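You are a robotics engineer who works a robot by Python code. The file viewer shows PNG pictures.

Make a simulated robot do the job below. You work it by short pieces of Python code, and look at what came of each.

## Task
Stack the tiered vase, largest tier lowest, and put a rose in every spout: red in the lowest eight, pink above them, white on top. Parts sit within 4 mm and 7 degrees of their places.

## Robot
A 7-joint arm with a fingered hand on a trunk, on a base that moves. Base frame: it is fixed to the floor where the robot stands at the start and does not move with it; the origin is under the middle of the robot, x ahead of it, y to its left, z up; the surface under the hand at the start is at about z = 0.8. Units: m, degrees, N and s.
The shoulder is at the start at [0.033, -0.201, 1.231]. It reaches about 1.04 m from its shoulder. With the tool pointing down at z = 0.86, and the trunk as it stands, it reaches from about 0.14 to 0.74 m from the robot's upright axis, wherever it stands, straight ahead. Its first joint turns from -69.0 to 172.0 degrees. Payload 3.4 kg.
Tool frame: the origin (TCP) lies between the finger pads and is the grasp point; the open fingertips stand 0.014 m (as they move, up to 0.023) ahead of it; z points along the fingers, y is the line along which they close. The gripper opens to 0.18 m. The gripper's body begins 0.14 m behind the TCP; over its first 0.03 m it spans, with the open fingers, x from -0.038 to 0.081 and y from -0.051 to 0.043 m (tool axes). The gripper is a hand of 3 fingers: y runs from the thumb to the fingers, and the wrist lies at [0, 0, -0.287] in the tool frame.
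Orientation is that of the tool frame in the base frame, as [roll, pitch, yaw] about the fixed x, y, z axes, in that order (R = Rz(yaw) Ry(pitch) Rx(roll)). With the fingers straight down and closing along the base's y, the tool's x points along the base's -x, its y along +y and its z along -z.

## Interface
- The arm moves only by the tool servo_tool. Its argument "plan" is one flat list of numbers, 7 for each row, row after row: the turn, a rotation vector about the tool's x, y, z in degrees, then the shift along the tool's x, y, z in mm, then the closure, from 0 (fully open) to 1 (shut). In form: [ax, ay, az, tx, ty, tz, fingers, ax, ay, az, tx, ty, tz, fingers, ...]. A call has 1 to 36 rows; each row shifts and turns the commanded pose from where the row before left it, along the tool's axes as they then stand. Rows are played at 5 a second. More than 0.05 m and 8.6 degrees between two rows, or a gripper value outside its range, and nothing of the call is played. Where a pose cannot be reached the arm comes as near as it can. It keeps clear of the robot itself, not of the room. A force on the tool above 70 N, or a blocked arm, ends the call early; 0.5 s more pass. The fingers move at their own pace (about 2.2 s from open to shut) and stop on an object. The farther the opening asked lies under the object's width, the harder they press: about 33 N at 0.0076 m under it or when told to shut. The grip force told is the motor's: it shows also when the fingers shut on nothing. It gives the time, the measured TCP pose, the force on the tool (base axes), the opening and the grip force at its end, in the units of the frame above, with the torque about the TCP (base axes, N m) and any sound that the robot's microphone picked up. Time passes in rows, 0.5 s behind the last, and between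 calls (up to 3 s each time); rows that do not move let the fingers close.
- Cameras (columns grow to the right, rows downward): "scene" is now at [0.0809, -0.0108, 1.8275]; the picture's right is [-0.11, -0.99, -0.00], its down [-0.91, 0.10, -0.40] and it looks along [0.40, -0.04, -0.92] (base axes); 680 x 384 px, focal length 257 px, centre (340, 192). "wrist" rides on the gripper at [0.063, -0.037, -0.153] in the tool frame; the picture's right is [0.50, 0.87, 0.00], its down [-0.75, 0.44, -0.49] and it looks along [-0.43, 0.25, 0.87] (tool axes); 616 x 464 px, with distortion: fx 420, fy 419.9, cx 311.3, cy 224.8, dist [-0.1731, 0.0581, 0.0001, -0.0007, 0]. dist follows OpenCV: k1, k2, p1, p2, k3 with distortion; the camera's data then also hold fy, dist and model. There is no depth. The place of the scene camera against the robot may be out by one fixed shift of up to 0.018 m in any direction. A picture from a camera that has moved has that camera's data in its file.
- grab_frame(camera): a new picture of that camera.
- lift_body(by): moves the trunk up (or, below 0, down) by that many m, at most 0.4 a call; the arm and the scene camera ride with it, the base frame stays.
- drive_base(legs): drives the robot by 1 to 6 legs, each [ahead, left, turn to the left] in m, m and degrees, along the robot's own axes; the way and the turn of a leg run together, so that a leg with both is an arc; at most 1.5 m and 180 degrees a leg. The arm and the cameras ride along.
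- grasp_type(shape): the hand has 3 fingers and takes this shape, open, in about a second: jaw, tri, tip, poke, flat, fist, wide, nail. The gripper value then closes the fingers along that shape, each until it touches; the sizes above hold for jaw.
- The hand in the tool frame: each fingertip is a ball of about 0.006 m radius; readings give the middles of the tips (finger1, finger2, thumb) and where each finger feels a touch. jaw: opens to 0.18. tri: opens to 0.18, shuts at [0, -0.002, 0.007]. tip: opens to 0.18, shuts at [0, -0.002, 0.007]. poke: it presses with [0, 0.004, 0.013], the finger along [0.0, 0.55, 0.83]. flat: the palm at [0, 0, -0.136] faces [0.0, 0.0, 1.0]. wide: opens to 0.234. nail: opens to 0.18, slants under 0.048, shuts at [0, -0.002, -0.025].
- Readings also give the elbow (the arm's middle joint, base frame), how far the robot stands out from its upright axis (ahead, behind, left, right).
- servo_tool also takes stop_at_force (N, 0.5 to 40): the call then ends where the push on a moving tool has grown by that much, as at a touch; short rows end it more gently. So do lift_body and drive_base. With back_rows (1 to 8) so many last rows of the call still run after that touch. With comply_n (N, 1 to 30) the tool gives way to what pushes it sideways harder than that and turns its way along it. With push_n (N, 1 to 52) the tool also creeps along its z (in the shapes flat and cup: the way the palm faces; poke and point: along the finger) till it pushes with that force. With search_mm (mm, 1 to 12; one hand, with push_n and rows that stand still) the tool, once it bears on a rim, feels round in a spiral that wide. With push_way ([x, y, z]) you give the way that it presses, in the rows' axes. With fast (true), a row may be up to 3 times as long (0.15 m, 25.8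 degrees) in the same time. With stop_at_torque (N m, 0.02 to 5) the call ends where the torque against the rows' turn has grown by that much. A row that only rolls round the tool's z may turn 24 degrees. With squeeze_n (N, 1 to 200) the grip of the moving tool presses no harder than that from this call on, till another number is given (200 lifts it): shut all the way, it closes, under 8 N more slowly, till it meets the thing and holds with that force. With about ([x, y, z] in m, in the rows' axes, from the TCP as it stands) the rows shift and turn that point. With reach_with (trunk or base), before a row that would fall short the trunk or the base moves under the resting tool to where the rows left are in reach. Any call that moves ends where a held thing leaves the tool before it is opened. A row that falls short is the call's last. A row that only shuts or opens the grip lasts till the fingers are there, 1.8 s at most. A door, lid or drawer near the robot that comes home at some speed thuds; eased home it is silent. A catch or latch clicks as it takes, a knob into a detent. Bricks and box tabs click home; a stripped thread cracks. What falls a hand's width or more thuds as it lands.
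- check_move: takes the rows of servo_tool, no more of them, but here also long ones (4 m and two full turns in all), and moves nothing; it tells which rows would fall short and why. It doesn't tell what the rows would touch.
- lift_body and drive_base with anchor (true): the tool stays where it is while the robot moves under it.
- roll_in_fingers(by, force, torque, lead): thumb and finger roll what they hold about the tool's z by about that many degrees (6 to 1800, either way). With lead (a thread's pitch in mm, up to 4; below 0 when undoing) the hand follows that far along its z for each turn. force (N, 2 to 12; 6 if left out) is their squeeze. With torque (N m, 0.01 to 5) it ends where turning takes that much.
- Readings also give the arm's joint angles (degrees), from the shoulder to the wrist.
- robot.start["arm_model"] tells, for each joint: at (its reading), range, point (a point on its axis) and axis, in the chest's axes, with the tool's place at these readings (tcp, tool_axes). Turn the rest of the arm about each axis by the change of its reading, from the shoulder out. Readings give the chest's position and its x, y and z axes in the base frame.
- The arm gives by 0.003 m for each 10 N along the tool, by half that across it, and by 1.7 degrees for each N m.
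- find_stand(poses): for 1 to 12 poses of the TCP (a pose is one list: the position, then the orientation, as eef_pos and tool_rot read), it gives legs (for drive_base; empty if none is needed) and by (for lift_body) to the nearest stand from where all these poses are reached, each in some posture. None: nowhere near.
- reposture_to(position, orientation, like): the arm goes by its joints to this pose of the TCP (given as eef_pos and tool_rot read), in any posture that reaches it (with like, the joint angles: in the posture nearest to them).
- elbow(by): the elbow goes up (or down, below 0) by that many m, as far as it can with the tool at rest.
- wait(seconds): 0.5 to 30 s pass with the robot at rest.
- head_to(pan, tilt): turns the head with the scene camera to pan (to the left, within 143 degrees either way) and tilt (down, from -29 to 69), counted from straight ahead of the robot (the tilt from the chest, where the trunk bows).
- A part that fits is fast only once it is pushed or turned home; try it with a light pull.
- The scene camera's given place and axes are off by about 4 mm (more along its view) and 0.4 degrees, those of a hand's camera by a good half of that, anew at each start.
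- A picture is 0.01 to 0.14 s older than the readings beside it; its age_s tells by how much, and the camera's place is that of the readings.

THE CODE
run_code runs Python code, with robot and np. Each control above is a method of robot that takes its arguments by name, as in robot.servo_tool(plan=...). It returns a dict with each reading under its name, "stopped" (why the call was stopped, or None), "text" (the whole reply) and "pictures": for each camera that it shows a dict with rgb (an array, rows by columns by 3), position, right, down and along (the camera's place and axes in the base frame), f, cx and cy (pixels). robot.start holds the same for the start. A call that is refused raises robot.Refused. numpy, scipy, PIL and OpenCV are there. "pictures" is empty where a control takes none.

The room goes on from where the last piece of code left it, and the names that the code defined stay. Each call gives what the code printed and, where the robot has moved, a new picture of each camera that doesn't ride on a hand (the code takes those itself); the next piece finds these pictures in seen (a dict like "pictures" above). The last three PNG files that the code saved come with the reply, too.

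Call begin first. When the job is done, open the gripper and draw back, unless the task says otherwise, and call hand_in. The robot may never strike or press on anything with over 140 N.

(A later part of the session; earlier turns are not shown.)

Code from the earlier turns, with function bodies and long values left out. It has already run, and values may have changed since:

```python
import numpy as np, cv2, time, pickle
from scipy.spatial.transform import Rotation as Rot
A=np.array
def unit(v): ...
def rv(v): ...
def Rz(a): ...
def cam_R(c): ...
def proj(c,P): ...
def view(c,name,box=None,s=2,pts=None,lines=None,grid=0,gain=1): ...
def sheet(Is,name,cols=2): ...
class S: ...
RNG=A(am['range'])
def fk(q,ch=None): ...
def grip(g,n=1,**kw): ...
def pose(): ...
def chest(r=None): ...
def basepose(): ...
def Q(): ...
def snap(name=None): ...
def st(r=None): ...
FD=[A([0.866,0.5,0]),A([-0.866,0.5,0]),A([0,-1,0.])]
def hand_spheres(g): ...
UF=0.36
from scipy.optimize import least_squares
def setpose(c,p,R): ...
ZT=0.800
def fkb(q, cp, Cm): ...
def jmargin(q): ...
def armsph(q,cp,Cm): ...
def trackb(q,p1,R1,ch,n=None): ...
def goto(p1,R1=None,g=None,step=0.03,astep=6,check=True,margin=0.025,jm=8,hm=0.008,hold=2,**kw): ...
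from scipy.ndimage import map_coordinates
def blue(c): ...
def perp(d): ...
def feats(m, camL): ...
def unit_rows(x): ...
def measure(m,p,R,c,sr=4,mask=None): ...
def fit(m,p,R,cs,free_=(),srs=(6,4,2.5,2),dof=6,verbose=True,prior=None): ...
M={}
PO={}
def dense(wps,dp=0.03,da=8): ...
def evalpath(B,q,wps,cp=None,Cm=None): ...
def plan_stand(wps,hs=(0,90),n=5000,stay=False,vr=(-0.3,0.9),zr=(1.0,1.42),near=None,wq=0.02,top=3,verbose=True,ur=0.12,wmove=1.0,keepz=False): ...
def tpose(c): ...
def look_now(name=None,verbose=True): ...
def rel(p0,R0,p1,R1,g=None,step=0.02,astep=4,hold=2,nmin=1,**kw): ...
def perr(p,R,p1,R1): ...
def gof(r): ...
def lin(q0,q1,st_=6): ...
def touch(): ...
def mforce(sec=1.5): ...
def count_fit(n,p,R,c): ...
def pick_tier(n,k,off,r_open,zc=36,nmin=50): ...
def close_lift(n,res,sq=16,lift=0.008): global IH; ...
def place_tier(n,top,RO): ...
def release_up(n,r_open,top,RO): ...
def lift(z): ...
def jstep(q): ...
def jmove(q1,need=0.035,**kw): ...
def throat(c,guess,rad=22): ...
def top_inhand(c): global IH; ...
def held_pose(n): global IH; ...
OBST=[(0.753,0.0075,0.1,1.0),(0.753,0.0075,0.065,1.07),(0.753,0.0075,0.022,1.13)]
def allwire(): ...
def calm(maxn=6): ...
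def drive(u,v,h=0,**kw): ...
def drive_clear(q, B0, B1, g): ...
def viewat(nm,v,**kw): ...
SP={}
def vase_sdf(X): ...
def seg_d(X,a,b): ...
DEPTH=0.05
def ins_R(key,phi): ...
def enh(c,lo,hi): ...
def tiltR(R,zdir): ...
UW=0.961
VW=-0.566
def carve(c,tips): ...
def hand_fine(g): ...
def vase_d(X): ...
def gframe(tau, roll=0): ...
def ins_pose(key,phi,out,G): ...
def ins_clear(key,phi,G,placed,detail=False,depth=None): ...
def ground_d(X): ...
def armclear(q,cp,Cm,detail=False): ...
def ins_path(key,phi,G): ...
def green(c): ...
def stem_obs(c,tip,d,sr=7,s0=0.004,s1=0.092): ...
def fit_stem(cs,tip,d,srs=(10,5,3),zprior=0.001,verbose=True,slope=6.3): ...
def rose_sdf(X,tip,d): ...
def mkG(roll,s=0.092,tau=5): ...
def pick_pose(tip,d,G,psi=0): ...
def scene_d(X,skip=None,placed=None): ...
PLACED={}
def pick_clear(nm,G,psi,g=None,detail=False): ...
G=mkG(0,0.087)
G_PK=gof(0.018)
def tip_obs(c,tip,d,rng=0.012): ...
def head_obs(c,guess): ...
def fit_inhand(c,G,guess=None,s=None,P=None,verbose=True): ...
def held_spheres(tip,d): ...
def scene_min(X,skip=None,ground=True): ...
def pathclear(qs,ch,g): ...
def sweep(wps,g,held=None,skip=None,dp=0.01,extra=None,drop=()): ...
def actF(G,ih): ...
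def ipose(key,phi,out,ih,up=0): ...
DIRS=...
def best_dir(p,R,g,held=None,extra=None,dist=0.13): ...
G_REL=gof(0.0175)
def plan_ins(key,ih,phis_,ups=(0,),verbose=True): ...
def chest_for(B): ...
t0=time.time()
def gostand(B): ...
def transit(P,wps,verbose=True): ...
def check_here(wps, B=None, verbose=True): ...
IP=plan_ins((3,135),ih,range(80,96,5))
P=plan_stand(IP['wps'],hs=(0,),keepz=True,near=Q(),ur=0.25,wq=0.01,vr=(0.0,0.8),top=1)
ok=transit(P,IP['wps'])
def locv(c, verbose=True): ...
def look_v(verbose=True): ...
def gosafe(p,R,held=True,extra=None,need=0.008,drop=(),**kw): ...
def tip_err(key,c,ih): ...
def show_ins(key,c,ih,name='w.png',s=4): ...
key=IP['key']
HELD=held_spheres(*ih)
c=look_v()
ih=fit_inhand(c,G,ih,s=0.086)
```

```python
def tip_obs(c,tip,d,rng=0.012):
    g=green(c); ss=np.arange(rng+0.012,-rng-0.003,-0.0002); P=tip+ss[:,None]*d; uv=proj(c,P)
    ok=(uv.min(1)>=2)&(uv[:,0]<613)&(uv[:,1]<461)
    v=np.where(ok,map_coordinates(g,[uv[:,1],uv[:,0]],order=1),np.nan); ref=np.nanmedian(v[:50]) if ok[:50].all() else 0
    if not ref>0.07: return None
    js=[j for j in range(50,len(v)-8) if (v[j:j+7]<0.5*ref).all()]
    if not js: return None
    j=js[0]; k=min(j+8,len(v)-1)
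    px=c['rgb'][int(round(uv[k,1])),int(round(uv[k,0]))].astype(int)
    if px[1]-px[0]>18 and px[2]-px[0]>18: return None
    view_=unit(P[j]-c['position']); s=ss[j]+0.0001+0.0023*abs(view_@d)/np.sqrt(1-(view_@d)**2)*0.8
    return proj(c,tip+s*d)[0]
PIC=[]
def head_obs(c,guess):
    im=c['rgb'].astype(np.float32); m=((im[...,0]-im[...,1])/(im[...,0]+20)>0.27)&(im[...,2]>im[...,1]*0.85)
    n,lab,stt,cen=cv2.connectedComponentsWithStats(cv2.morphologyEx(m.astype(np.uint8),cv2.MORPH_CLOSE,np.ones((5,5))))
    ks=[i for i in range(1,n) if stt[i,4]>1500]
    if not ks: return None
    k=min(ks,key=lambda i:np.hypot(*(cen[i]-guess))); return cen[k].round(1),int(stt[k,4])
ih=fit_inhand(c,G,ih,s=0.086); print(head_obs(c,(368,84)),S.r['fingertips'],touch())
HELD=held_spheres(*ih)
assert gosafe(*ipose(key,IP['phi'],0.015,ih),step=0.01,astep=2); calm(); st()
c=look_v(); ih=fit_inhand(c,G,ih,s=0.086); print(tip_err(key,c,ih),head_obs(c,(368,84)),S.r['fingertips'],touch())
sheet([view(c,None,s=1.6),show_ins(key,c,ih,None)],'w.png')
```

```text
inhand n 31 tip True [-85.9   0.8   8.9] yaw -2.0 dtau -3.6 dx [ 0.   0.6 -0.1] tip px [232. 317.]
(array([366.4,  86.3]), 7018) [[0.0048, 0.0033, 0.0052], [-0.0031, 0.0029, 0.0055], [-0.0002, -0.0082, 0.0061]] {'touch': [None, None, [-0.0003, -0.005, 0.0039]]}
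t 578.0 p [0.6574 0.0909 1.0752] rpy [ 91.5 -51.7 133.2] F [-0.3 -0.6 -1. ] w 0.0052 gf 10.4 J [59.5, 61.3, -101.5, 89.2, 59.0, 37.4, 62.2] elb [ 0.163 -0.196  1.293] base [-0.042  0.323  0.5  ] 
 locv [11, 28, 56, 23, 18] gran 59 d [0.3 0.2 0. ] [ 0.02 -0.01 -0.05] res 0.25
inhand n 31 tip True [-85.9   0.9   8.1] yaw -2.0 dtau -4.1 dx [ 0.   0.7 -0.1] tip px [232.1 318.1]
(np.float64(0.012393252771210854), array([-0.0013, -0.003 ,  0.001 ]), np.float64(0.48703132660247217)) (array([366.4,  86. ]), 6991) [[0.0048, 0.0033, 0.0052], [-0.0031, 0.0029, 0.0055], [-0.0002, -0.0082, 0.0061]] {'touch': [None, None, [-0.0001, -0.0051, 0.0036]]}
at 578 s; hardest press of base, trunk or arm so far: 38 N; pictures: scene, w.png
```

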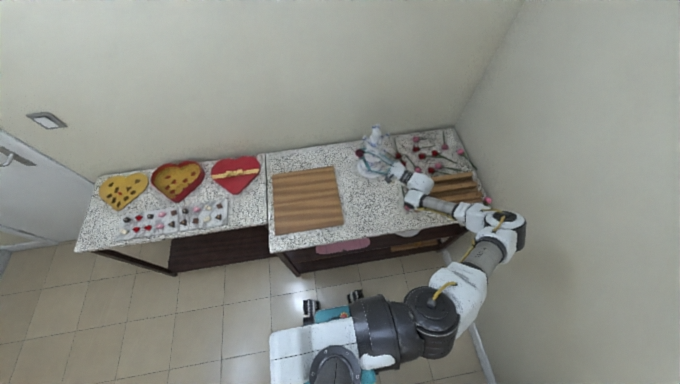

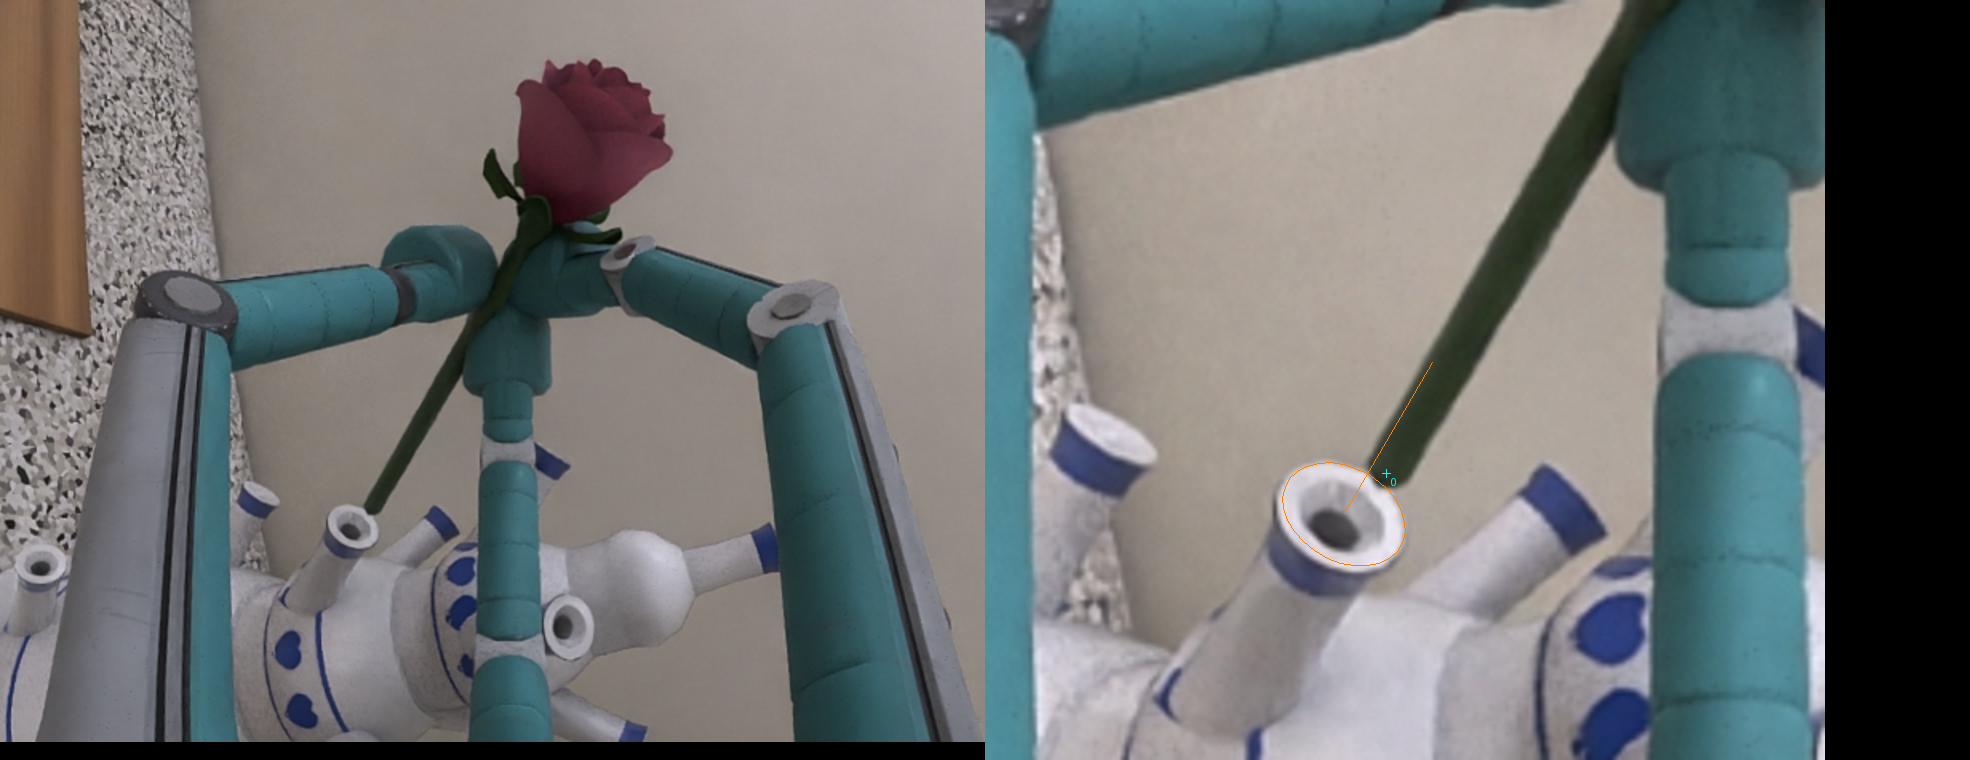

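```python
import inspect
c=look_v(); ih2=fit_inhand(c,G,ih,0.086); print(tip_err(key,c,ih2)); show_ins(key,c,ih2)
print(DEPTH,G_REL,G_PK)
```

```text
 locv [12, 28, 57, 22, 16] gran 59 d [0.3 0.2 0. ] [ 0.02 -0.01 -0.05] res 0.26
inhand n 31 tip True [-85.9   1.    8.3] yaw -2.1 dtau -4.0 dx [ 0.   0.7 -0.1] tip px [232.2 317.9]
(np.float64(0.012371001299781408), array([-0.0011, -0.0029,  0.001 ]), np.float64(0.45577921998163173))
0.05 0.8722222222222222 0.8666666666666667
at 578 s; hardest press of base, trunk or arm so far: 38 N; pictures: w.png
```

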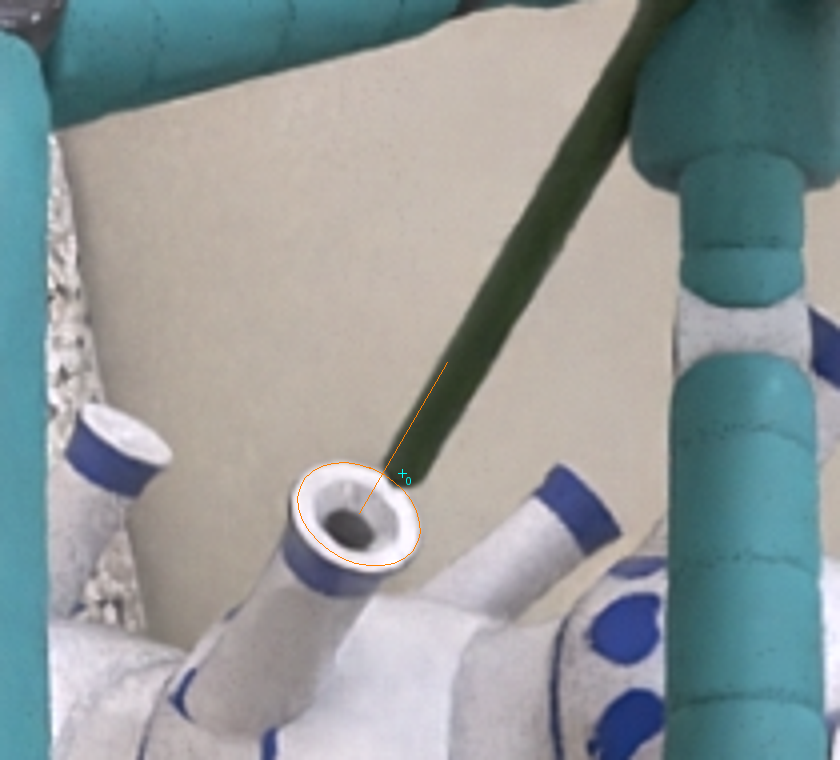

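```python
ih=ih2; phi=IP['phi']
rel(*tpose(c),*ipose(key,phi,0.004,ih),step=0.004)
c=look_v(); ih=fit_inhand(c,G,ih,0.086); print(tip_err(key,c,ih)); show_ins(key,c,ih); st(); print(mforce(1.0))
```

```text
locv [12, 26, 62, 40, 0] gran 61 d [0.3 0.3 0.1] [ 0.04  0.   -0.07] res 0.31
inhand n 31 tip True [-85.9   0.7   7.8] yaw -1.9 dtau -4.3 dx [ 0.   0.7 -0.1] tip px [231.6 318.4]
(np.float64(0.004294366416563964), array([-0.0003,  0.0007, -0.0006]), np.float64(0.40557165773171455))
t 579.0 p [0.6624 0.0908 1.067 ] rpy [ 90.9 -52.1 133.7] F [ 0.4 -0.9 -0.4] w 0.0052 gf 10.2 J [59.1, 59.8, -101.9, 86.7, 58.5, 39.0, 63.4] elb [ 0.168 -0.189  1.289] base [-0.042  0.323  0.5  ] 
[ 0.0583 -0.0172 -0.1   ]
at 580 s; hardest press of base, trunk or arm so far: 38 N; pictures: scene, w.png
```

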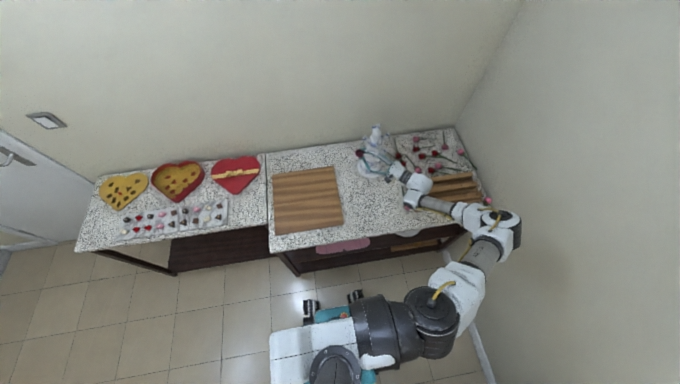

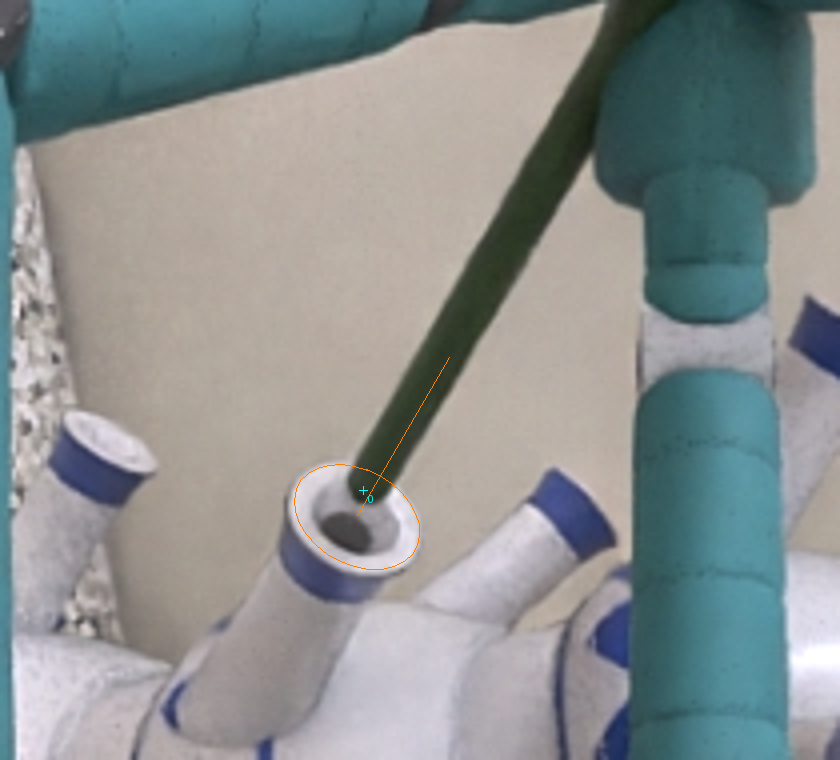

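```python
p0,R0=tpose(c); p1,R1=ipose(key,phi,-0.016,ih)
r=rel(p0,R0,p1,R1,step=0.002,stop_at_force=2.0); st(); print(mforce(1.0),touch())
c=look_v(); print(tip_err(key,c,ih), head_obs(c,(367,85))); view(c,'w.png',s=2,gain=1.3)
```

```text
t 582.8 p [0.6713 0.0804 1.0518] rpy [ 90.9 -52.2 134.3] F [ 0.1 -0.3 -1.1] w 0.0052 gf 10.2 J [58.9, 57.3, -103.6, 80.6, 55.9, 42.6, 67.2] elb [ 0.178 -0.177  1.28 ] base [-0.042  0.323  0.5  ] 
[-0.0353 -0.2878 -0.24  ] {'touch': [None, None, [0.0003, -0.0041, 0.0037]]}
 locv [17, 29, 49, 62, 0] gran 66 d [0.5 0.4 0. ] [ 0.01  0.02 -0.07] res 0.26
(np.float64(-0.01535629742389033), array([-0.    ,  0.0009, -0.0005]), np.float64(0.31155350574048907)) (array([366.4,  86.1]), 7003)
at 584 s; hardest press of base, trunk or arm so far: 38 N; pictures: scene, w.png
```

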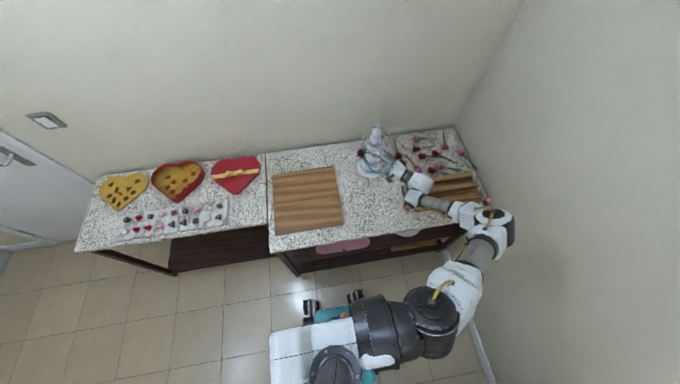

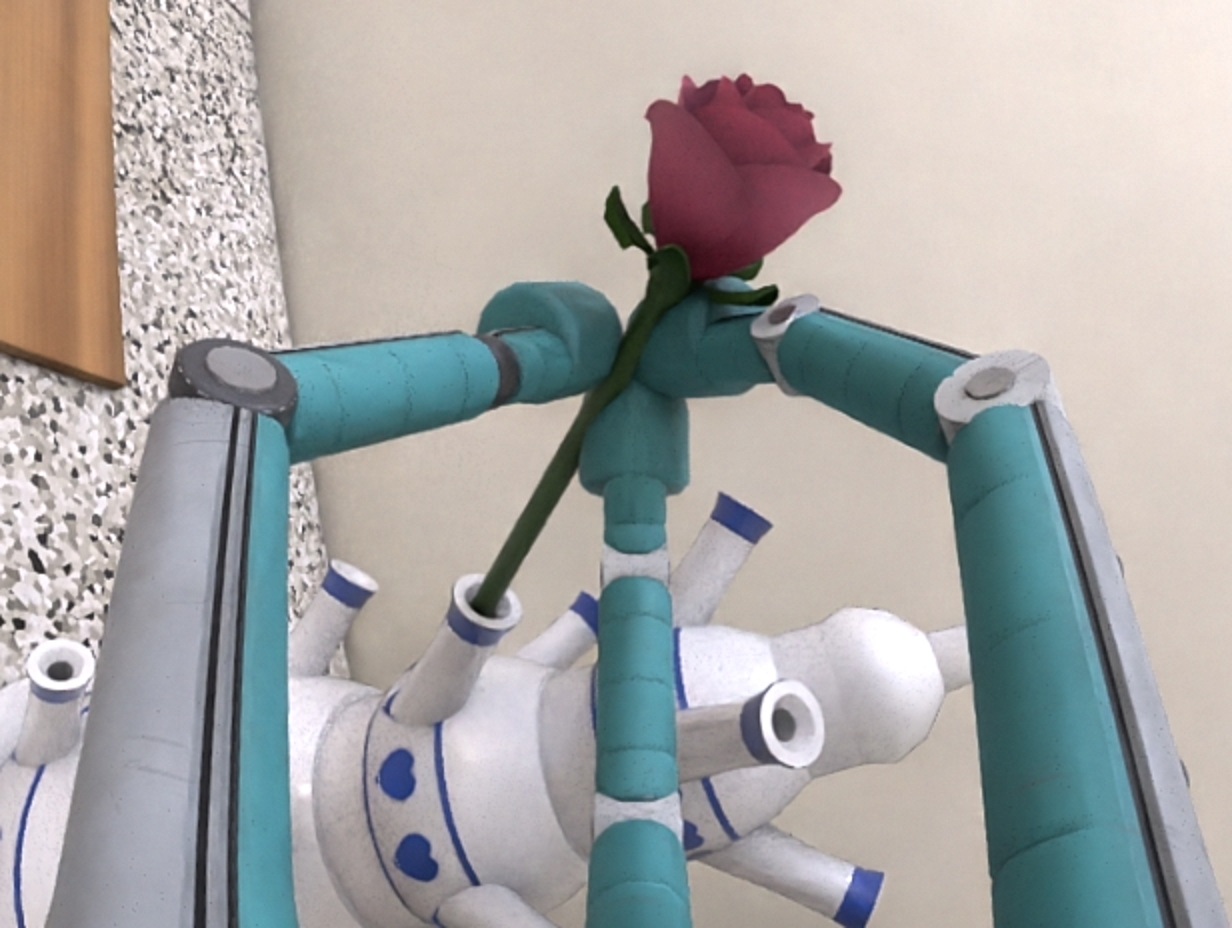

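```python
p0,R0=tpose(c); p1,R1=ipose(key,phi,-0.05,ih)
r=rel(p0,R0,p1,R1,step=0.0015,stop_at_force=2.0); st(); print(mforce(1.0),touch())
c=look_v(); print(tip_err(key,c,ih), head_obs(c,(367,85))); view(c,'w.png',s=2,gain=1.3)
```

```text
STOP stopped in row 15: the force on the tool changed by as much as was asked; the commanded pose now lies on the row's line, as far along as the tool got
t 587.3 p [0.679  0.0722 1.0395] rpy [ 90.4 -51.9 134.5] F [-0.5  0.5  0.2] w 0.0047 gf 10.2 J [58.2, 55.0, -104.3, 75.2, 54.7, 45.6, 69.3] elb [ 0.186 -0.168  1.273] base [-0.042  0.323  0.5  ] stopped in row 15: the force on the tool changed by as much as was asked; the commanded pose now lies on the row's line, as far along as the tool got
[-0.2515  0.4137  0.16  ] {'touch': [None, None, [0.0006, -0.005, 0.0019]]}
 locv [22, 28, 52, 87, 0] gran 69 d [0.1 2.5 0.4] [-0.07  0.   -0.54] res 0.36
(np.float64(-0.03198824695067851), array([0.001 , 0.0004, 0.0004]), np.float64(0.09143298766631254)) (array([367.9,  86.9]), 7245)
at 588 s; hardest press of base, trunk or arm so far: 38 N; pictures: scene, w.png
```

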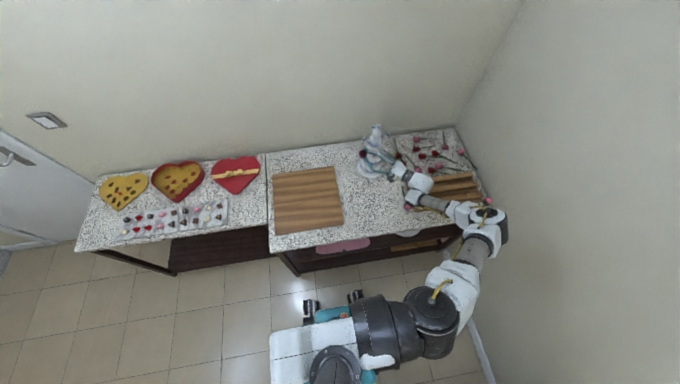

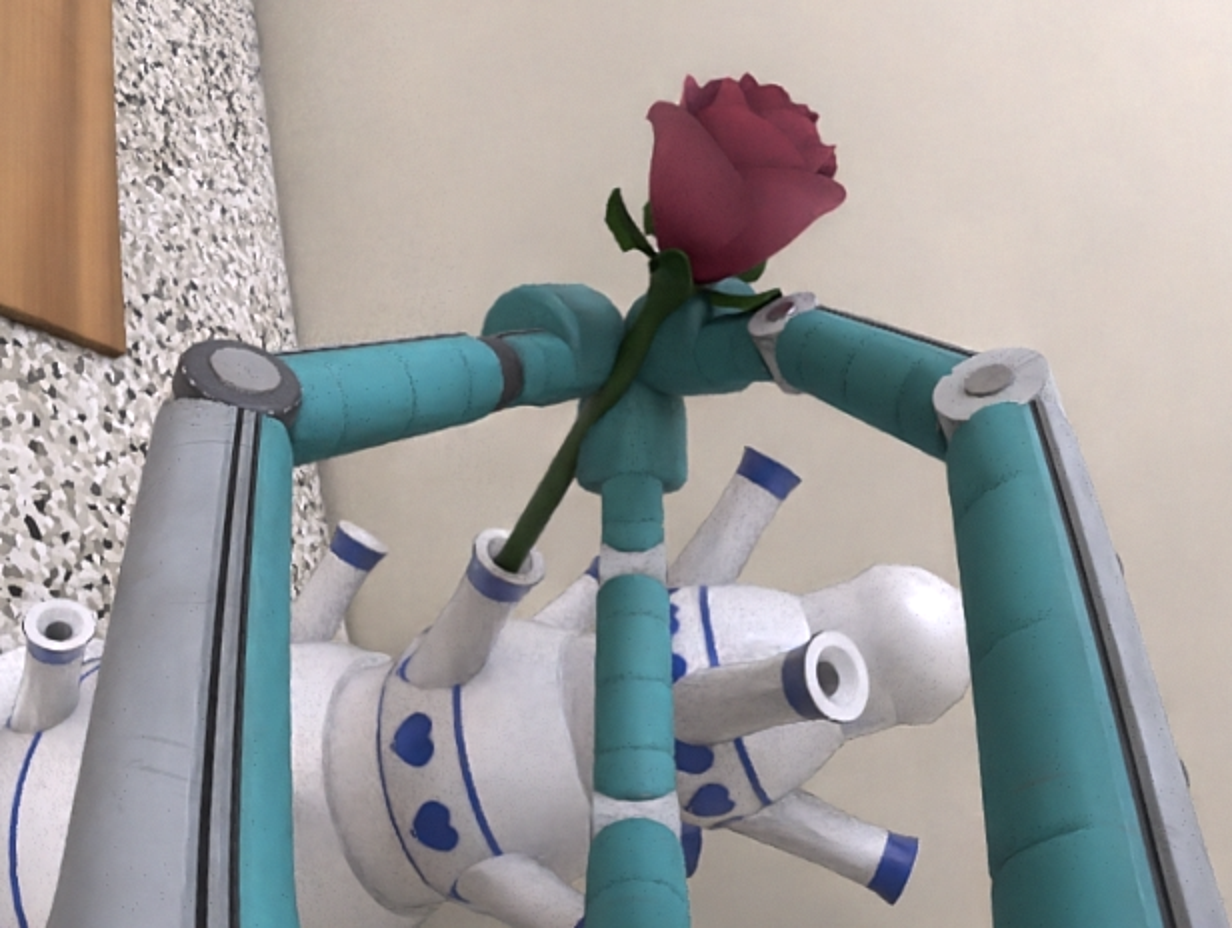

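```python
print(PO)
print(pose()[0],tpose(c)[0])
```

```text
{1: (array([0.7533, 0.0071, 0.8   ]), array([[ 1.    , -0.0017,  0.    ],
       [ 0.0017,  1.    ,  0.    ],
       [ 0.    ,  0.    ,  1.    ]])), 2: (array([0.7533, 0.0071, 0.864 ]), array([[ 1.    , -0.0017,  0.    ],
       [ 0.0017,  1.    ,  0.    ],
       [ 0.    ,  0.    ,  1.    ]])), 3: (array([0.7533, 0.0071, 0.928 ]), array([[ 1.    , -0.0017,  0.    ],
       [ 0.0017,  1.    ,  0.    ],
       [ 0.    ,  0.    ,  1.    ]])), 4: (array([0.7533, 0.0071, 0.992 ]), array([[ 1.    , -0.0017,  0.    ],
       [ 0.0017,  1.    ,  0.    ],
       [ 0.    ,  0.    ,  1.    ]])), 5: (array([0.7533, 0.0071, 1.056 ]), array([[ 1.    , -0.0017,  0.    ],
       [ 0.0017,  1.    ,  0.    ],
       [ 0.    ,  0.    ,  1.    ]]))}
[0.6791 0.0722 1.0397] [0.6797 0.0723 1.0398]
at 588 s; hardest press of base, trunk or arm so far: 38 N; pictures: none, as the robot has not moved
```

```python
def vcheck(cs,ns=(1,2,3,4,5),dof=4):
    out={}
    for n in ns:
        try: out[n]=fit(M[n],*PO[n],cs,srs=(4,2.5,2),dof=dof)[1:]
        except Exception as e: print(n,'no fit')
    return out
_=vcheck([c],(2,3,4))
dax=SP[key][1]
for i in range(3):
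    p,R=pose()
    r=rel(p,R,p-dax*0.0015,R,step=0.0005,stop_at_force=2.0); f=mforce(1.0)
    c=look_v(False); print('out',round(tip_err(key,c,ih)[0]*1000,1),'F along',round(f@dax,2),f.round(2),touch(),S.r['gripper_width'],head_obs(c,(367,85)))
    if r['stopped'] or f@dax>1: break
_=vcheck([c],(2,3,4))
```

```text
fit n [33] res 0.08 p [755.    7.7 862.8] rpy [-0.  -0.   0.2] tilt 0.0 {}
fit n [54] res 0.18 p [754.4   6.9 928.2] rpy [-0.  -0.   1.2] tilt 0.0 {}
fit n [85] res 0.17 p [752.6   6.9 992. ] rpy [-0.  -0.   1.7] tilt 0.0 {}
out -32.8 F along 1.95 [-0.73  1.06  1.49] {'touch': [None, None, [-0.0003, -0.004, 0.0012]]} 0.0046 (array([371.1,  86.6]), 7413)
fit n [35] res 0.06 p [754.7   7.6 863.3] rpy [-0.   0.  -0.1] tilt 0.0 {}
fit n [52] res 0.17 p [754.3   6.9 928.1] rpy [-0.  -0.   0.4] tilt 0.0 {}
fit n [86] res 0.13 p [752.5   7.2 992. ] rpy [-0.  -0.  -0.4] tilt 0.0 {}
at 591 s; hardest press of base, trunk or arm so far: 38 N; pictures: scene
```

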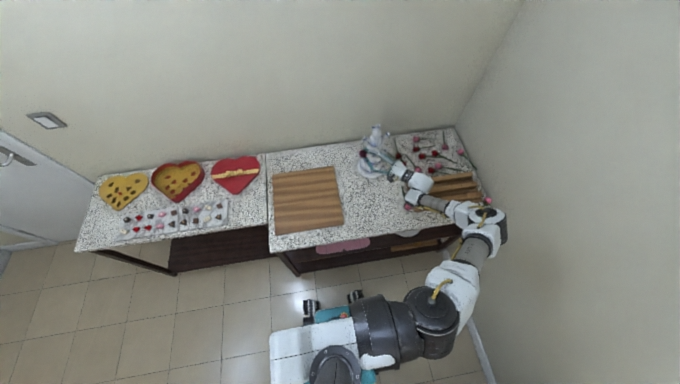

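```python
DEPTH=0.032
p,R=pose(); rel(p,R,p+dax*0.0007,R,step=0.001); print(mforce(0.7))
grip(G_REL,3); st()
c=look_v(); view(c,'w.png',s=1.5,gain=1.3)
p,R=pose(); 
print(sweep([(p,R),(p-R[:,2]*0.025,R),(p-R[:,2]*0.025+IP['eout']*0.13,R)],G_REL))
```

```text
[-0.8385  1.1306  1.65  ]
t 593.3 p [0.681  0.0713 1.0393] rpy [ 90.4 -51.9 134.6] F [ 0.5 -0.3 -0.8] w 0.0221 gf 0.1 J [58.1, 54.8, -104.4, 74.8, 54.7, 45.8, 69.5] elb [ 0.189 -0.169  1.273] base [-0.042  0.323  0.5  ] 
 locv [9, 28, 62, 89, 0] gran 63 d [0.6 6.8 0.5] [-0.03  0.07 -1.64] res 0.34
(0.018469242308616636, 'vase')
at 593 s; hardest press of base, trunk or arm so far: 38 N; pictures: scene, w.png
```

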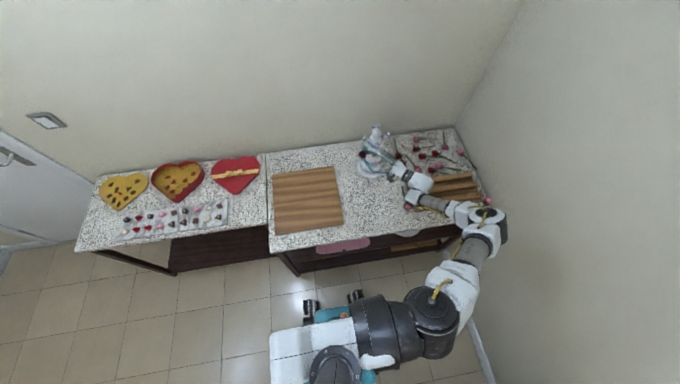

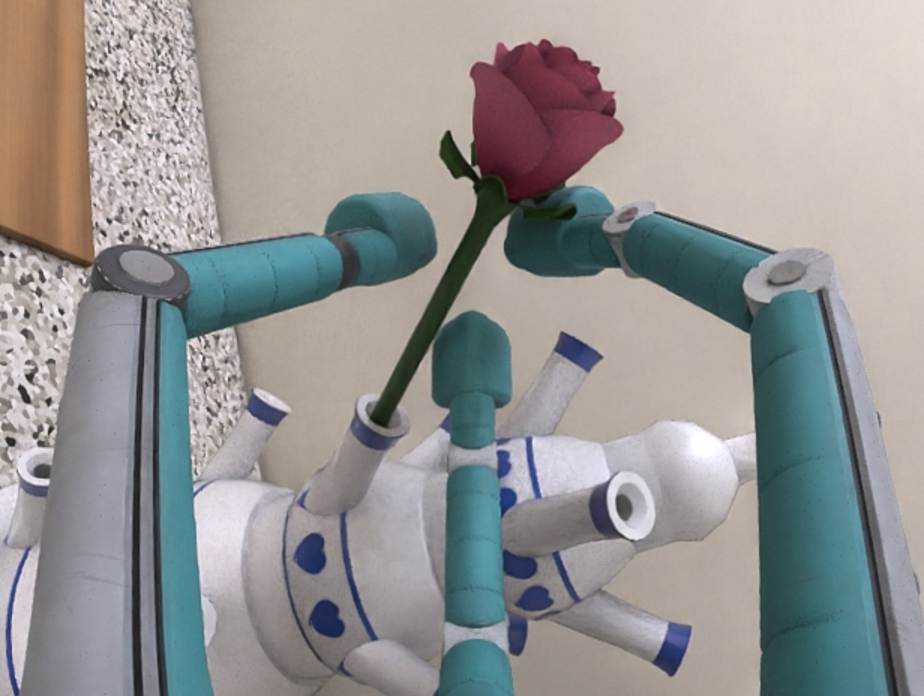

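```python
p,R=pose(); pb=p-R[:,2]*0.025
r=rel(p,R,pb,R,step=0.005,stop_at_force=3); 
HELD=None; PLACED[key]='P1'
r=goto(pb+IP['eout']*0.10,R,step=0.015); st()
c=look_now('k1'); view(c,'w.png',s=2,gain=1.3); _=vcheck([c])
```

```text
t 596.8 p [ 0.5912 -0.0171  1.0376] rpy [ 90.5 -51.9 134.5] F [-0.2  0.  -0.6] w 0.0221 gf 0.0 J [53.7, 67.4, -105.3, 80.6, 49.6, 54.0, 70.8] elb [ 0.119 -0.216  1.299] base [-0.042  0.323  0.5  ] 
loc n 105 d [ 0.4 -0.2 -1. ] [-0.03 -0.04 -0.  ] res px 0.04
fit n [45] res 0.16 p [751.1   7.  801. ] rpy [-0.  -0.   0.1] tilt 0.0 {}
fit n [83] res 0.12 p [753.4   7.2 863.3] rpy [-0.   0.   1.2] tilt 0.0 {}
fit n [54] res 0.18 p [754.6   7.6 927.9] rpy [0.  0.  1.3] tilt 0.0 {}
fit n [64] res 0.15 p [753.7   6.6 991.4] rpy [-0.  -0.   1.9] tilt 0.0 {}
5 no fit
at 597 s; hardest press of base, trunk or arm so far: 38 N; pictures: scene, w.png
```

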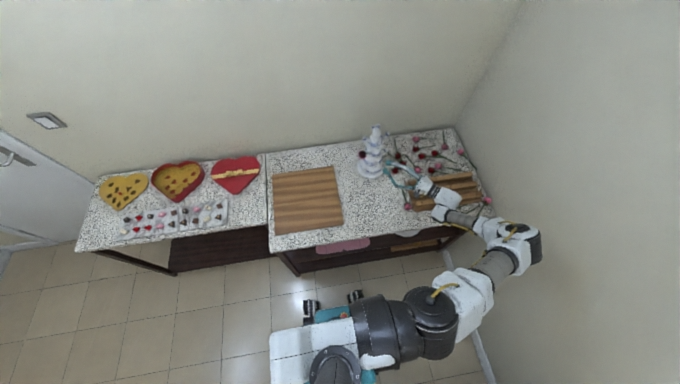

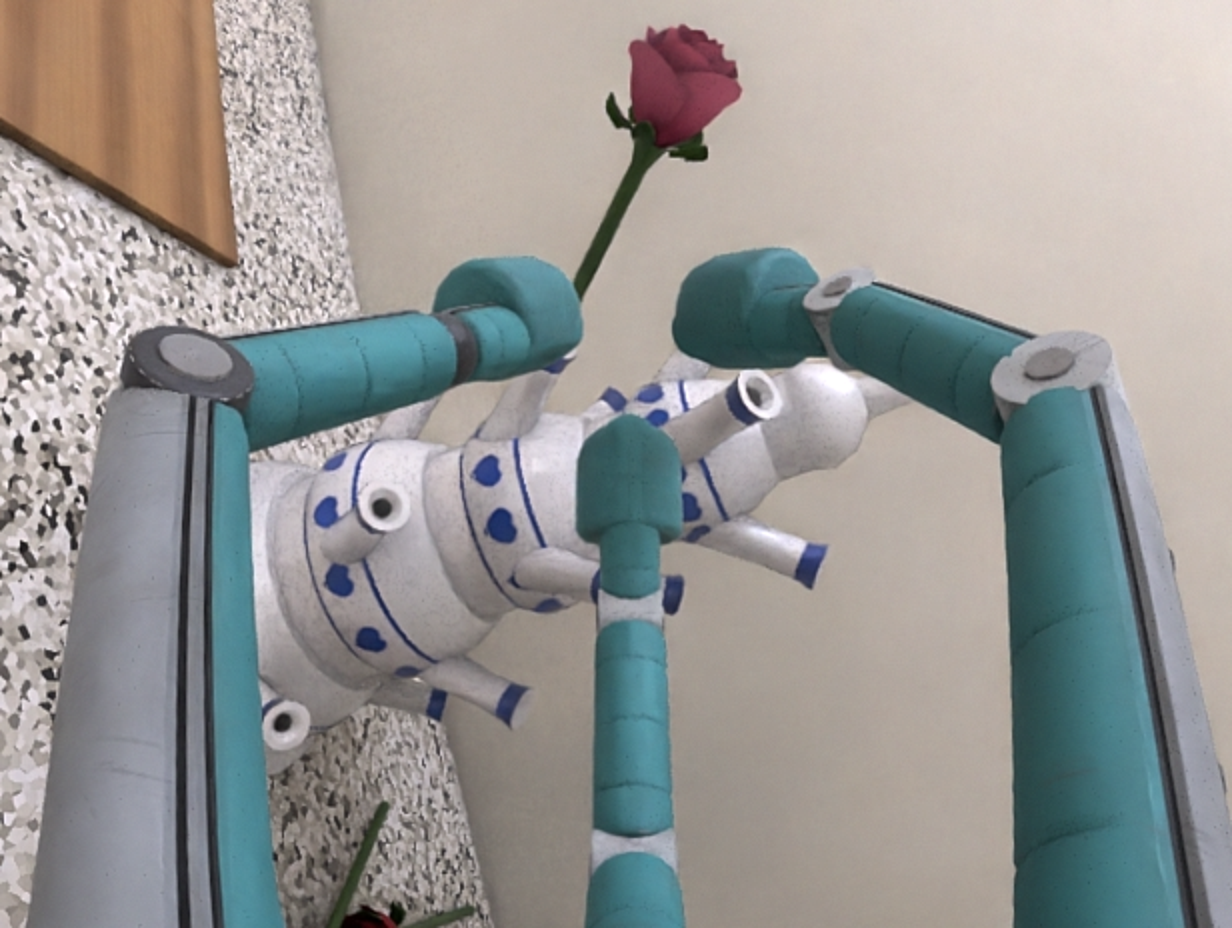

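```python
import time
allk=list(SP)
def table(keys,placed,rolls=(0,300),ss=(0.07,0.087),phis_=range(-180,180,5)):
    for k in keys:
        for roll in rolls:
            for s in ss:
                Gx=mkG(roll,s); v=A([ins_clear(k,ph,Gx,placed) for ph in phis_]); ph=A(list(phis_))
                good=ph[v>0.008]; segs=np.split(good,np.nonzero(np.diff(good)>5)[0]+1) if len(good) else []
                print(k,roll,s,[(int(g[0]),int(g[-1]),int(round(1000*v[np.isin(ph,g)].max()))) for g in segs])
table([(1,45),(1,135),(2,0),(2,180),(3,45),(3,225),(4,0),(4,180),(5,0)],allk,rolls=(0,))
```

```text
(1, 45) 0 0.07 [(80, 100, 13)]
(1, 45) 0 0.087 [(85, 100, 27)]
(1, 135) 0 0.07 [(-95, -95, 8), (80, 100, 13)]
(1, 135) 0 0.087 [(-100, -95, 16), (85, 100, 27)]
(2, 0) 0 0.07 []
(2, 0) 0 0.087 []
(2, 180) 0 0.07 []
(2, 180) 0 0.087 [(-115, -105, 13), (85, 90, 15)]
(3, 45) 0 0.07 [(95, 95, 9)]
(3, 45) 0 0.087 [(85, 95, 15), (145, 145, 11)]
(3, 225) 0 0.07 []
(3, 225) 0 0.087 [(-115, -110, 15), (95, 95, 9), (145, 145, 11)]
(4, 0) 0 0.07 []
(4, 0) 0 0.087 []
(4, 180) 0 0.07 [(95, 95, 10), (165, 175, 13)]
(4, 180) 0 0.087 [(-120, -110, 13), (85, 95, 14), (150, 175, 26)]
(5, 0) 0 0.07 [(-110, -100, 13), (-55, -10, 13), (35, 80, 13)]
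(5, 0) 0 0.087 [(-110, -95, 27), (-55, -5, 27), (35, 85, 27)]
at 597 s; hardest press of base, trunk or arm so far: 38 N; pictures: none, as the robot has not moved
```

```python
for k in [(2,0),(4,0)]:
    for roll,sgn in ((0,1),(300,1),(0,-1),(300,-1)):
        for s in (0.062,0.07,0.078,0.087):
            Gx=mkG(roll,s); row=[]
            for ph in range(40,125,10):
                d=ins_clear(k,sgn*ph,Gx,[(3,135)],detail=True); kk=min(d,key=d.get); row.append('%d:%d%s'%(sgn*ph,d[kk]*1000,str(kk)[0]))
            print(k,roll,s,' '.join(row))
print(FD)
```

```text
(2, 0) 0 0.062 40:-26v 50:-13v 60:-13v 70:-3v 80:7v 90:-12w 100:-33w 110:-67w 120:-102w
(2, 0) 0 0.07 40:-21v 50:-13v 60:-13v 70:-3v 80:4w 90:-17w 100:-38w 110:-72w 120:-108w
(2, 0) 0 0.078 40:-16v 50:-12v 60:-14v 70:-4v 80:-1w 90:-22w 100:-43w 110:-77w 120:-113w
(2, 0) 0 0.087 40:-8v 50:-10v 60:-14v 70:-4v 80:-6w 90:-28w 100:-49w 110:-83w 120:-118w
(2, 0) 300 0.062 40:-14v 50:-2v 60:-4v 70:-6v 80:-6v 90:0v 100:-33w 110:-71w 120:-106w
(2, 0) 300 0.07 40:-9v 50:0v 60:2v 70:0v 80:0v 90:0w 100:-38w 110:-76w 120:-111w
(2, 0) 300 0.078 40:-9v 50:1v 60:9v 70:8v 80:8v 90:-4w 100:-43w 110:-81w 120:-116w
(2, 0) 300 0.087 40:-8v 50:1v 60:15v 70:17v 80:12w 90:-10w 100:-49w 110:-87w 120:-122w
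(2, 0) 0 0.062 -40:-14v -50:-2v -60:-4v -70:-6v -80:-6v -90:0v -100:-34w -110:-72w -120:-107w
(2, 0) 0 0.07 -40:-9v -50:0v -60:2v -70:0v -80:0v -90:0w -100:-39w -110:-77w -120:-112w
(2, 0) 0 0.078 -40:-9v -50:1v -60:9v -70:8v -80:8v -90:-5w -100:-44w -110:-82w -120:-117w
(2, 0) 0 0.087 -40:-8v -50:1v -60:15v -70:17v -80:12w -90:-11w -100:-50w -110:-88w -120:-123w
(2, 0) 300 0.062 -40:-26v -50:-13v -60:-13v -70:-3v -80:7v -90:-12w -100:-33w -110:-68w -120:-103w
(2, 0) 300 0.07 -40:-21v -50:-14v -60:-13v -70:-3v -80:3w -90:-17w -100:-38w -110:-73w -120:-108w
(2, 0) 300 0.078 -40:-16v -50:-12v -60:-14v -70:-4v -80:-1w -90:-22w -100:-43w -110:-78w -120:-114w
(2, 0) 300 0.087 -40:-8v -50:-10v -60:-14v -70:-4v -80:-6w -90:-28w -100:-49w -110:-84w -120:-119w
(4, 0) 0 0.062 40:-9v 50:-1v 60:4v 70:7v 80:7v 90:6w 100:-14w 110:-48w 120:-83w
(4, 0) 0 0.07 40:0v 50:6v 60:12v 70:13v 80:13v 90:1w 100:-19w 110:-53w 120:-88w
(4, 0) 0 0.078 40:1v 50:12v 60:20v 70:20v 80:18w 90:-3w 100:-24w 110:-58w 120:-94w
(4, 0) 0 0.087 40:3v 50:15v 60:26v 70:28v 80:12w 90:-9w 100:-30w 110:-64w 120:-99w
(4, 0) 300 0.062 40:5v 50:7v 60:7v 70:6v 80:6v 90:7v 100:-14w 110:-52w 120:-87w
(4, 0) 300 0.07 40:13v 50:13v 60:13v 70:13v 80:13v 90:13v 100:-19w 110:-57w 120:-92w
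(4, 0) 300 0.078 40:20v 50:20v 60:20v 70:20v 80:20v 90:14w 100:-24w 110:-62w 120:-97w
(4, 0) 300 0.087 40:28v 50:28v 60:28v 70:28v 80:28v 90:8w 100:-30w 110:-68w 120:-103w
(4, 0) 0 0.062 -40:5v -50:7v -60:7v -70:6v -80:6v -90:7v -100:-15w -110:-53w -120:-88w
(4, 0) 0 0.07 -40:13v -50:13v -60:13v -70:13v -80:13v -90:13v -100:-20w -110:-58w -120:-93w
(4, 0) 0 0.078 -40:20v -50:20v -60:20v -70:20v -80:20v -90:13w -100:-25w -110:-63w -120:-98w
(4, 0) 0 0.087 -40:28v -50:28v -60:28v -70:28v -80:28v -90:7w -100:-31w -110:-69w -120:-104w
(4, 0) 300 0.062 -40:-9v -50:-1v -60:4v -70:7v -80:7v -90:6w -100:-14w -110:-49w -120:-84w
(4, 0) 300 0.07 -40:0v -50:6v -60:12v -70:13v -80:13v -90:1w -100:-19w -110:-54w -120:-89w
(4, 0) 300 0.078 -40:1v -50:12v -60:20v -70:20v -80:17w -90:-3w -100:-24w -110:-59w -120:-94w
(4, 0) 300 0.087 -40:3v -50:15v -60:26v -70:28v -80:12w -90:-9w -100:-30w -110:-65w -120:-100w
[array([0.866, 0.5  , 0.   ]), array([-0.866,  0.5  ,  0.   ]), array([ 0., -1.,  0.])]
at 597 s; hardest press of base, trunk or arm so far: 38 N; pictures: none, as the robot has not moved
```

```python
t0=time.time()
PH=np.arange(-180,180,5); G0=mkG(0,0.087); CL={}
for k in allk:
    for ph in PH: CL[k,ph]=ins_clear(k,ph,G0,allk,detail=True)
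print(time.time()-t0)
base_ok={k:[ph for ph in PH if min(CL[k,ph][x] for x in ('vase','wall','table'))>0.008 and (k==(3,135) or CL[k,ph][(3,135)]>0.006)] for k in allk}
def segs(g):
    g=A(g); return [(int(s[0]),int(s[-1])) for s in np.split(g,np.nonzero(np.diff(g)>5)[0]+1)] if len(g) else []
for k in allk: print(k,segs(base_ok[k]))
print(RNG)
```

```text
3.9445202350616455
(1, 45) [(80, 100)]
(1, 135) [(-100, -90), (80, 100)]
(1, 225) [(-100, -55), (90, 100)]
(1, 315) [(-100, -55)]
(2, 0) [(-80, -55)]
(2, 90) [(85, 120)]
(2, 180) [(-120, -95), (80, 120)]
(2, 270) [(-120, -55)]
(3, 45) [(-40, -40), (80, 145)]
(3, 135) [(-145, -95), (80, 145)]
(3, 225) [(-145, -70), (95, 145)]
(3, 315) [(-145, -40)]
(4, 0) [(-85, 0), (45, 80)]
(4, 90) [(-180, -155), (-20, 0), (45, 50), (80, 95), (150, 175)]
(4, 180) [(-180, -155), (-120, -110), (-55, -10), (45, 175)]
(4, 270) [(-180, 0), (160, 175)]
(5, 0) [(-110, 115)]
[[ -66.  170.]
 [ -23.  147.]
 [-147.  147.]
 [   2.  144.]
 [-164.  164.]
 [-115.  115.]
 [-172.  172.]]
at 597 s; hardest press of base, trunk or arm so far: 38 N; pictures: none, as the robot has not moved
```

```python
t0=time.time(); RE={}
for k in allk:
    if k==(3,135): continue
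    row=[]
    for ph in base_ok[k]:
        if ph%10 or abs(ph)>130 or (k[0]==5 and ph%30) or (k[0]==4 and ph%20): continue
        w=[ins_pose(k,ph,0.02,G0),ins_pose(k,ph,-DEPTH,G0)]
        P=plan_stand(w,hs=(0,),n=1200,verbose=False,keepz=True,wmove=0.2)
        RE[k,ph]=P; row.append('%d:%s'%(ph,'-' if P is None else '%d/%d'%(P['jm'],P['cl']*1000)))
    print(k,' '.join(row))
print(time.time()-t0)
```

```text
(1, 45) 80:35/63 90:35/57 100:-
(1, 135) -100:- -90:- 80:34/56 90:41/32 100:45/28
(1, 225) -100:38/31 -90:40/63 -80:35/60 -70:34/60 -60:38/60 90:- 100:-
(1, 315) -100:- -90:35/19 -80:42/51 -70:37/80 -60:39/61
(2, 0) -80:- -70:- -60:37/77
(2, 90) 90:34/78 100:39/84 110:35/56 120:32/26
(2, 180) -120:33/23 -110:34/53 -100:35/60 80:33/74 90:32/86 100:34/53 110:32/21 120:32/-8
(2, 270) -120:35/-11 -110:34/18 -100:33/50 -90:54/84 -80:58/96 -70:58/87 -60:36/76
(3, 45) -40:- 80:31/68 90:32/64 100:33/61 110:36/72 120:- 130:-
(3, 225) -130:51/71 -120:48/64 -110:40/86 -100:48/92 -90:35/79 -80:31/81 -70:36/116 100:- 110:- 120:- 130:-
(3, 315) -130:- -120:- -110:32/88 -100:34/104 -90:36/100 -80:32/118 -70:37/114 -60:50/99 -50:59/92 -40:46/84
(4, 0) -80:- -60:36/107 -40:35/118 -20:33/105 0:41/88 60:33/74 80:-
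(4, 90) -20:26/39 0:33/100 80:45/87
(4, 180) -120:37/78 -40:20/68 -20:8/40 60:28/99 80:33/129 100:33/132 120:34/73
(4, 270) -120:46/92 -100:34/130 -80:50/126 -60:32/129 -40:36/120 -20:31/103 0:37/91
(5, 0) -90:36/98 -60:40/118 -30:37/133 0:39/85 30:39/70 60:37/97 90:32/71
14.796538591384888
at 597 s; hardest press of base, trunk or arm so far: 38 N; pictures: none, as the robot has not moved
```

```python
AL={(1,45):[(80,90)],(1,135):[(80,90)],(1,225):[(-90,-55)],(1,315):[(-85,-55)],(2,0):[(-65,-55)],(2,90):[(85,110)],(2,180):[(80,100),(-110,-95)],(2,270):[(-100,-55)],(3,45):[(80,110)],(3,225):[(-130,-70)],(3,315):[(-110,-40)],(4,0):[(-60,0),(45,60)],(4,90):[(-20,0),(45,50),(80,95)],(4,180):[(-120,-110),(45,120)],(4,270):[(-120,0)],(5,0):[(-90,90)]}
KS=list(AL); N=len(KS)
sub=np.arange(1<<N); bits=((sub[:,None]>>np.arange(N))&1).astype(bool)
BEST={};BPH={}
for i,k in enumerate(KS):
    phs=[ph for a,b in AL[k] for ph in range(a,b+1,5)]; vals=[]
    for ph in phs:
        d=CL[k,ph]; b0=min(d['vase'],d['wall'],d['table'],d[(3,135)],0.022)
        o=A([d.get(x,1) for x in KS]); vals.append(np.minimum(b0,np.where(bits,o,1).min(1)))
    vals=A(vals); BEST[k]=vals.max(0); BPH[k]=A(phs)[vals.argmax(0)]
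U=lambda c:-np.exp(-c/0.006)
V=np.full(1<<N,-1e9); V[-1]=0; NX=np.zeros(1<<N,int); cnt=bits.sum(1)
for n in range(N-1,-1,-1):
    idx=sub[cnt==n]
    for i,k in enumerate(KS):
        m=idx[~bits[idx,i]]; v=U(BEST[k][m])+V[m|(1<<i)]-1e-5*(k[1] in (225,270,315))*(N-n)
        bt=v>V[m]; V[m[bt]]=v[bt]; NX[m[bt]]=i
s=0
for n in range(N):
    i=NX[s]; k=KS[i]; print(k,BPH[k][s],round(BEST[k][s]*1000,1),'| if last',round(BEST[k][((1<<N)-1)^(1<<i)]*1000,1),BPH[k][((1<<N)-1)^(1<<i)]); s|=1<<i
print(V[0])
```

```text
(1, 45) 90 21.0 | if last 21.0 90
(3, 45) 95 22.0 | if last 15.1 90
(2, 90) 95 22.0 | if last 14.7 90
(4, 0) -60 22.0 | if last -1.3 -30
(4, 90) -15 22.0 | if last 14.4 90
(4, 180) 60 22.0 | if last 14.4 90
(2, 0) -65 18.3 | if last -6.2 -55
(5, 0) -90 22.0 | if last 22.0 -45
(1, 315) -65 21.7 | if last -1.8 -85
(3, 315) -110 22.0 | if last 15.2 -110
(2, 270) -100 22.0 | if last 0.9 -100
(1, 225) -90 22.0 | if last 5.2 -90
(4, 270) -120 22.0 | if last 13.4 -110
(3, 225) -125 22.0 | if last 15.2 -110
(2, 180) -110 22.0 | if last 14.7 90
(1, 135) 90 21.0 | if last 21.0 90
-0.4419668670569792
at 597 s; hardest press of base, trunk or arm so far: 38 N; pictures: none, as the robot has not moved
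```

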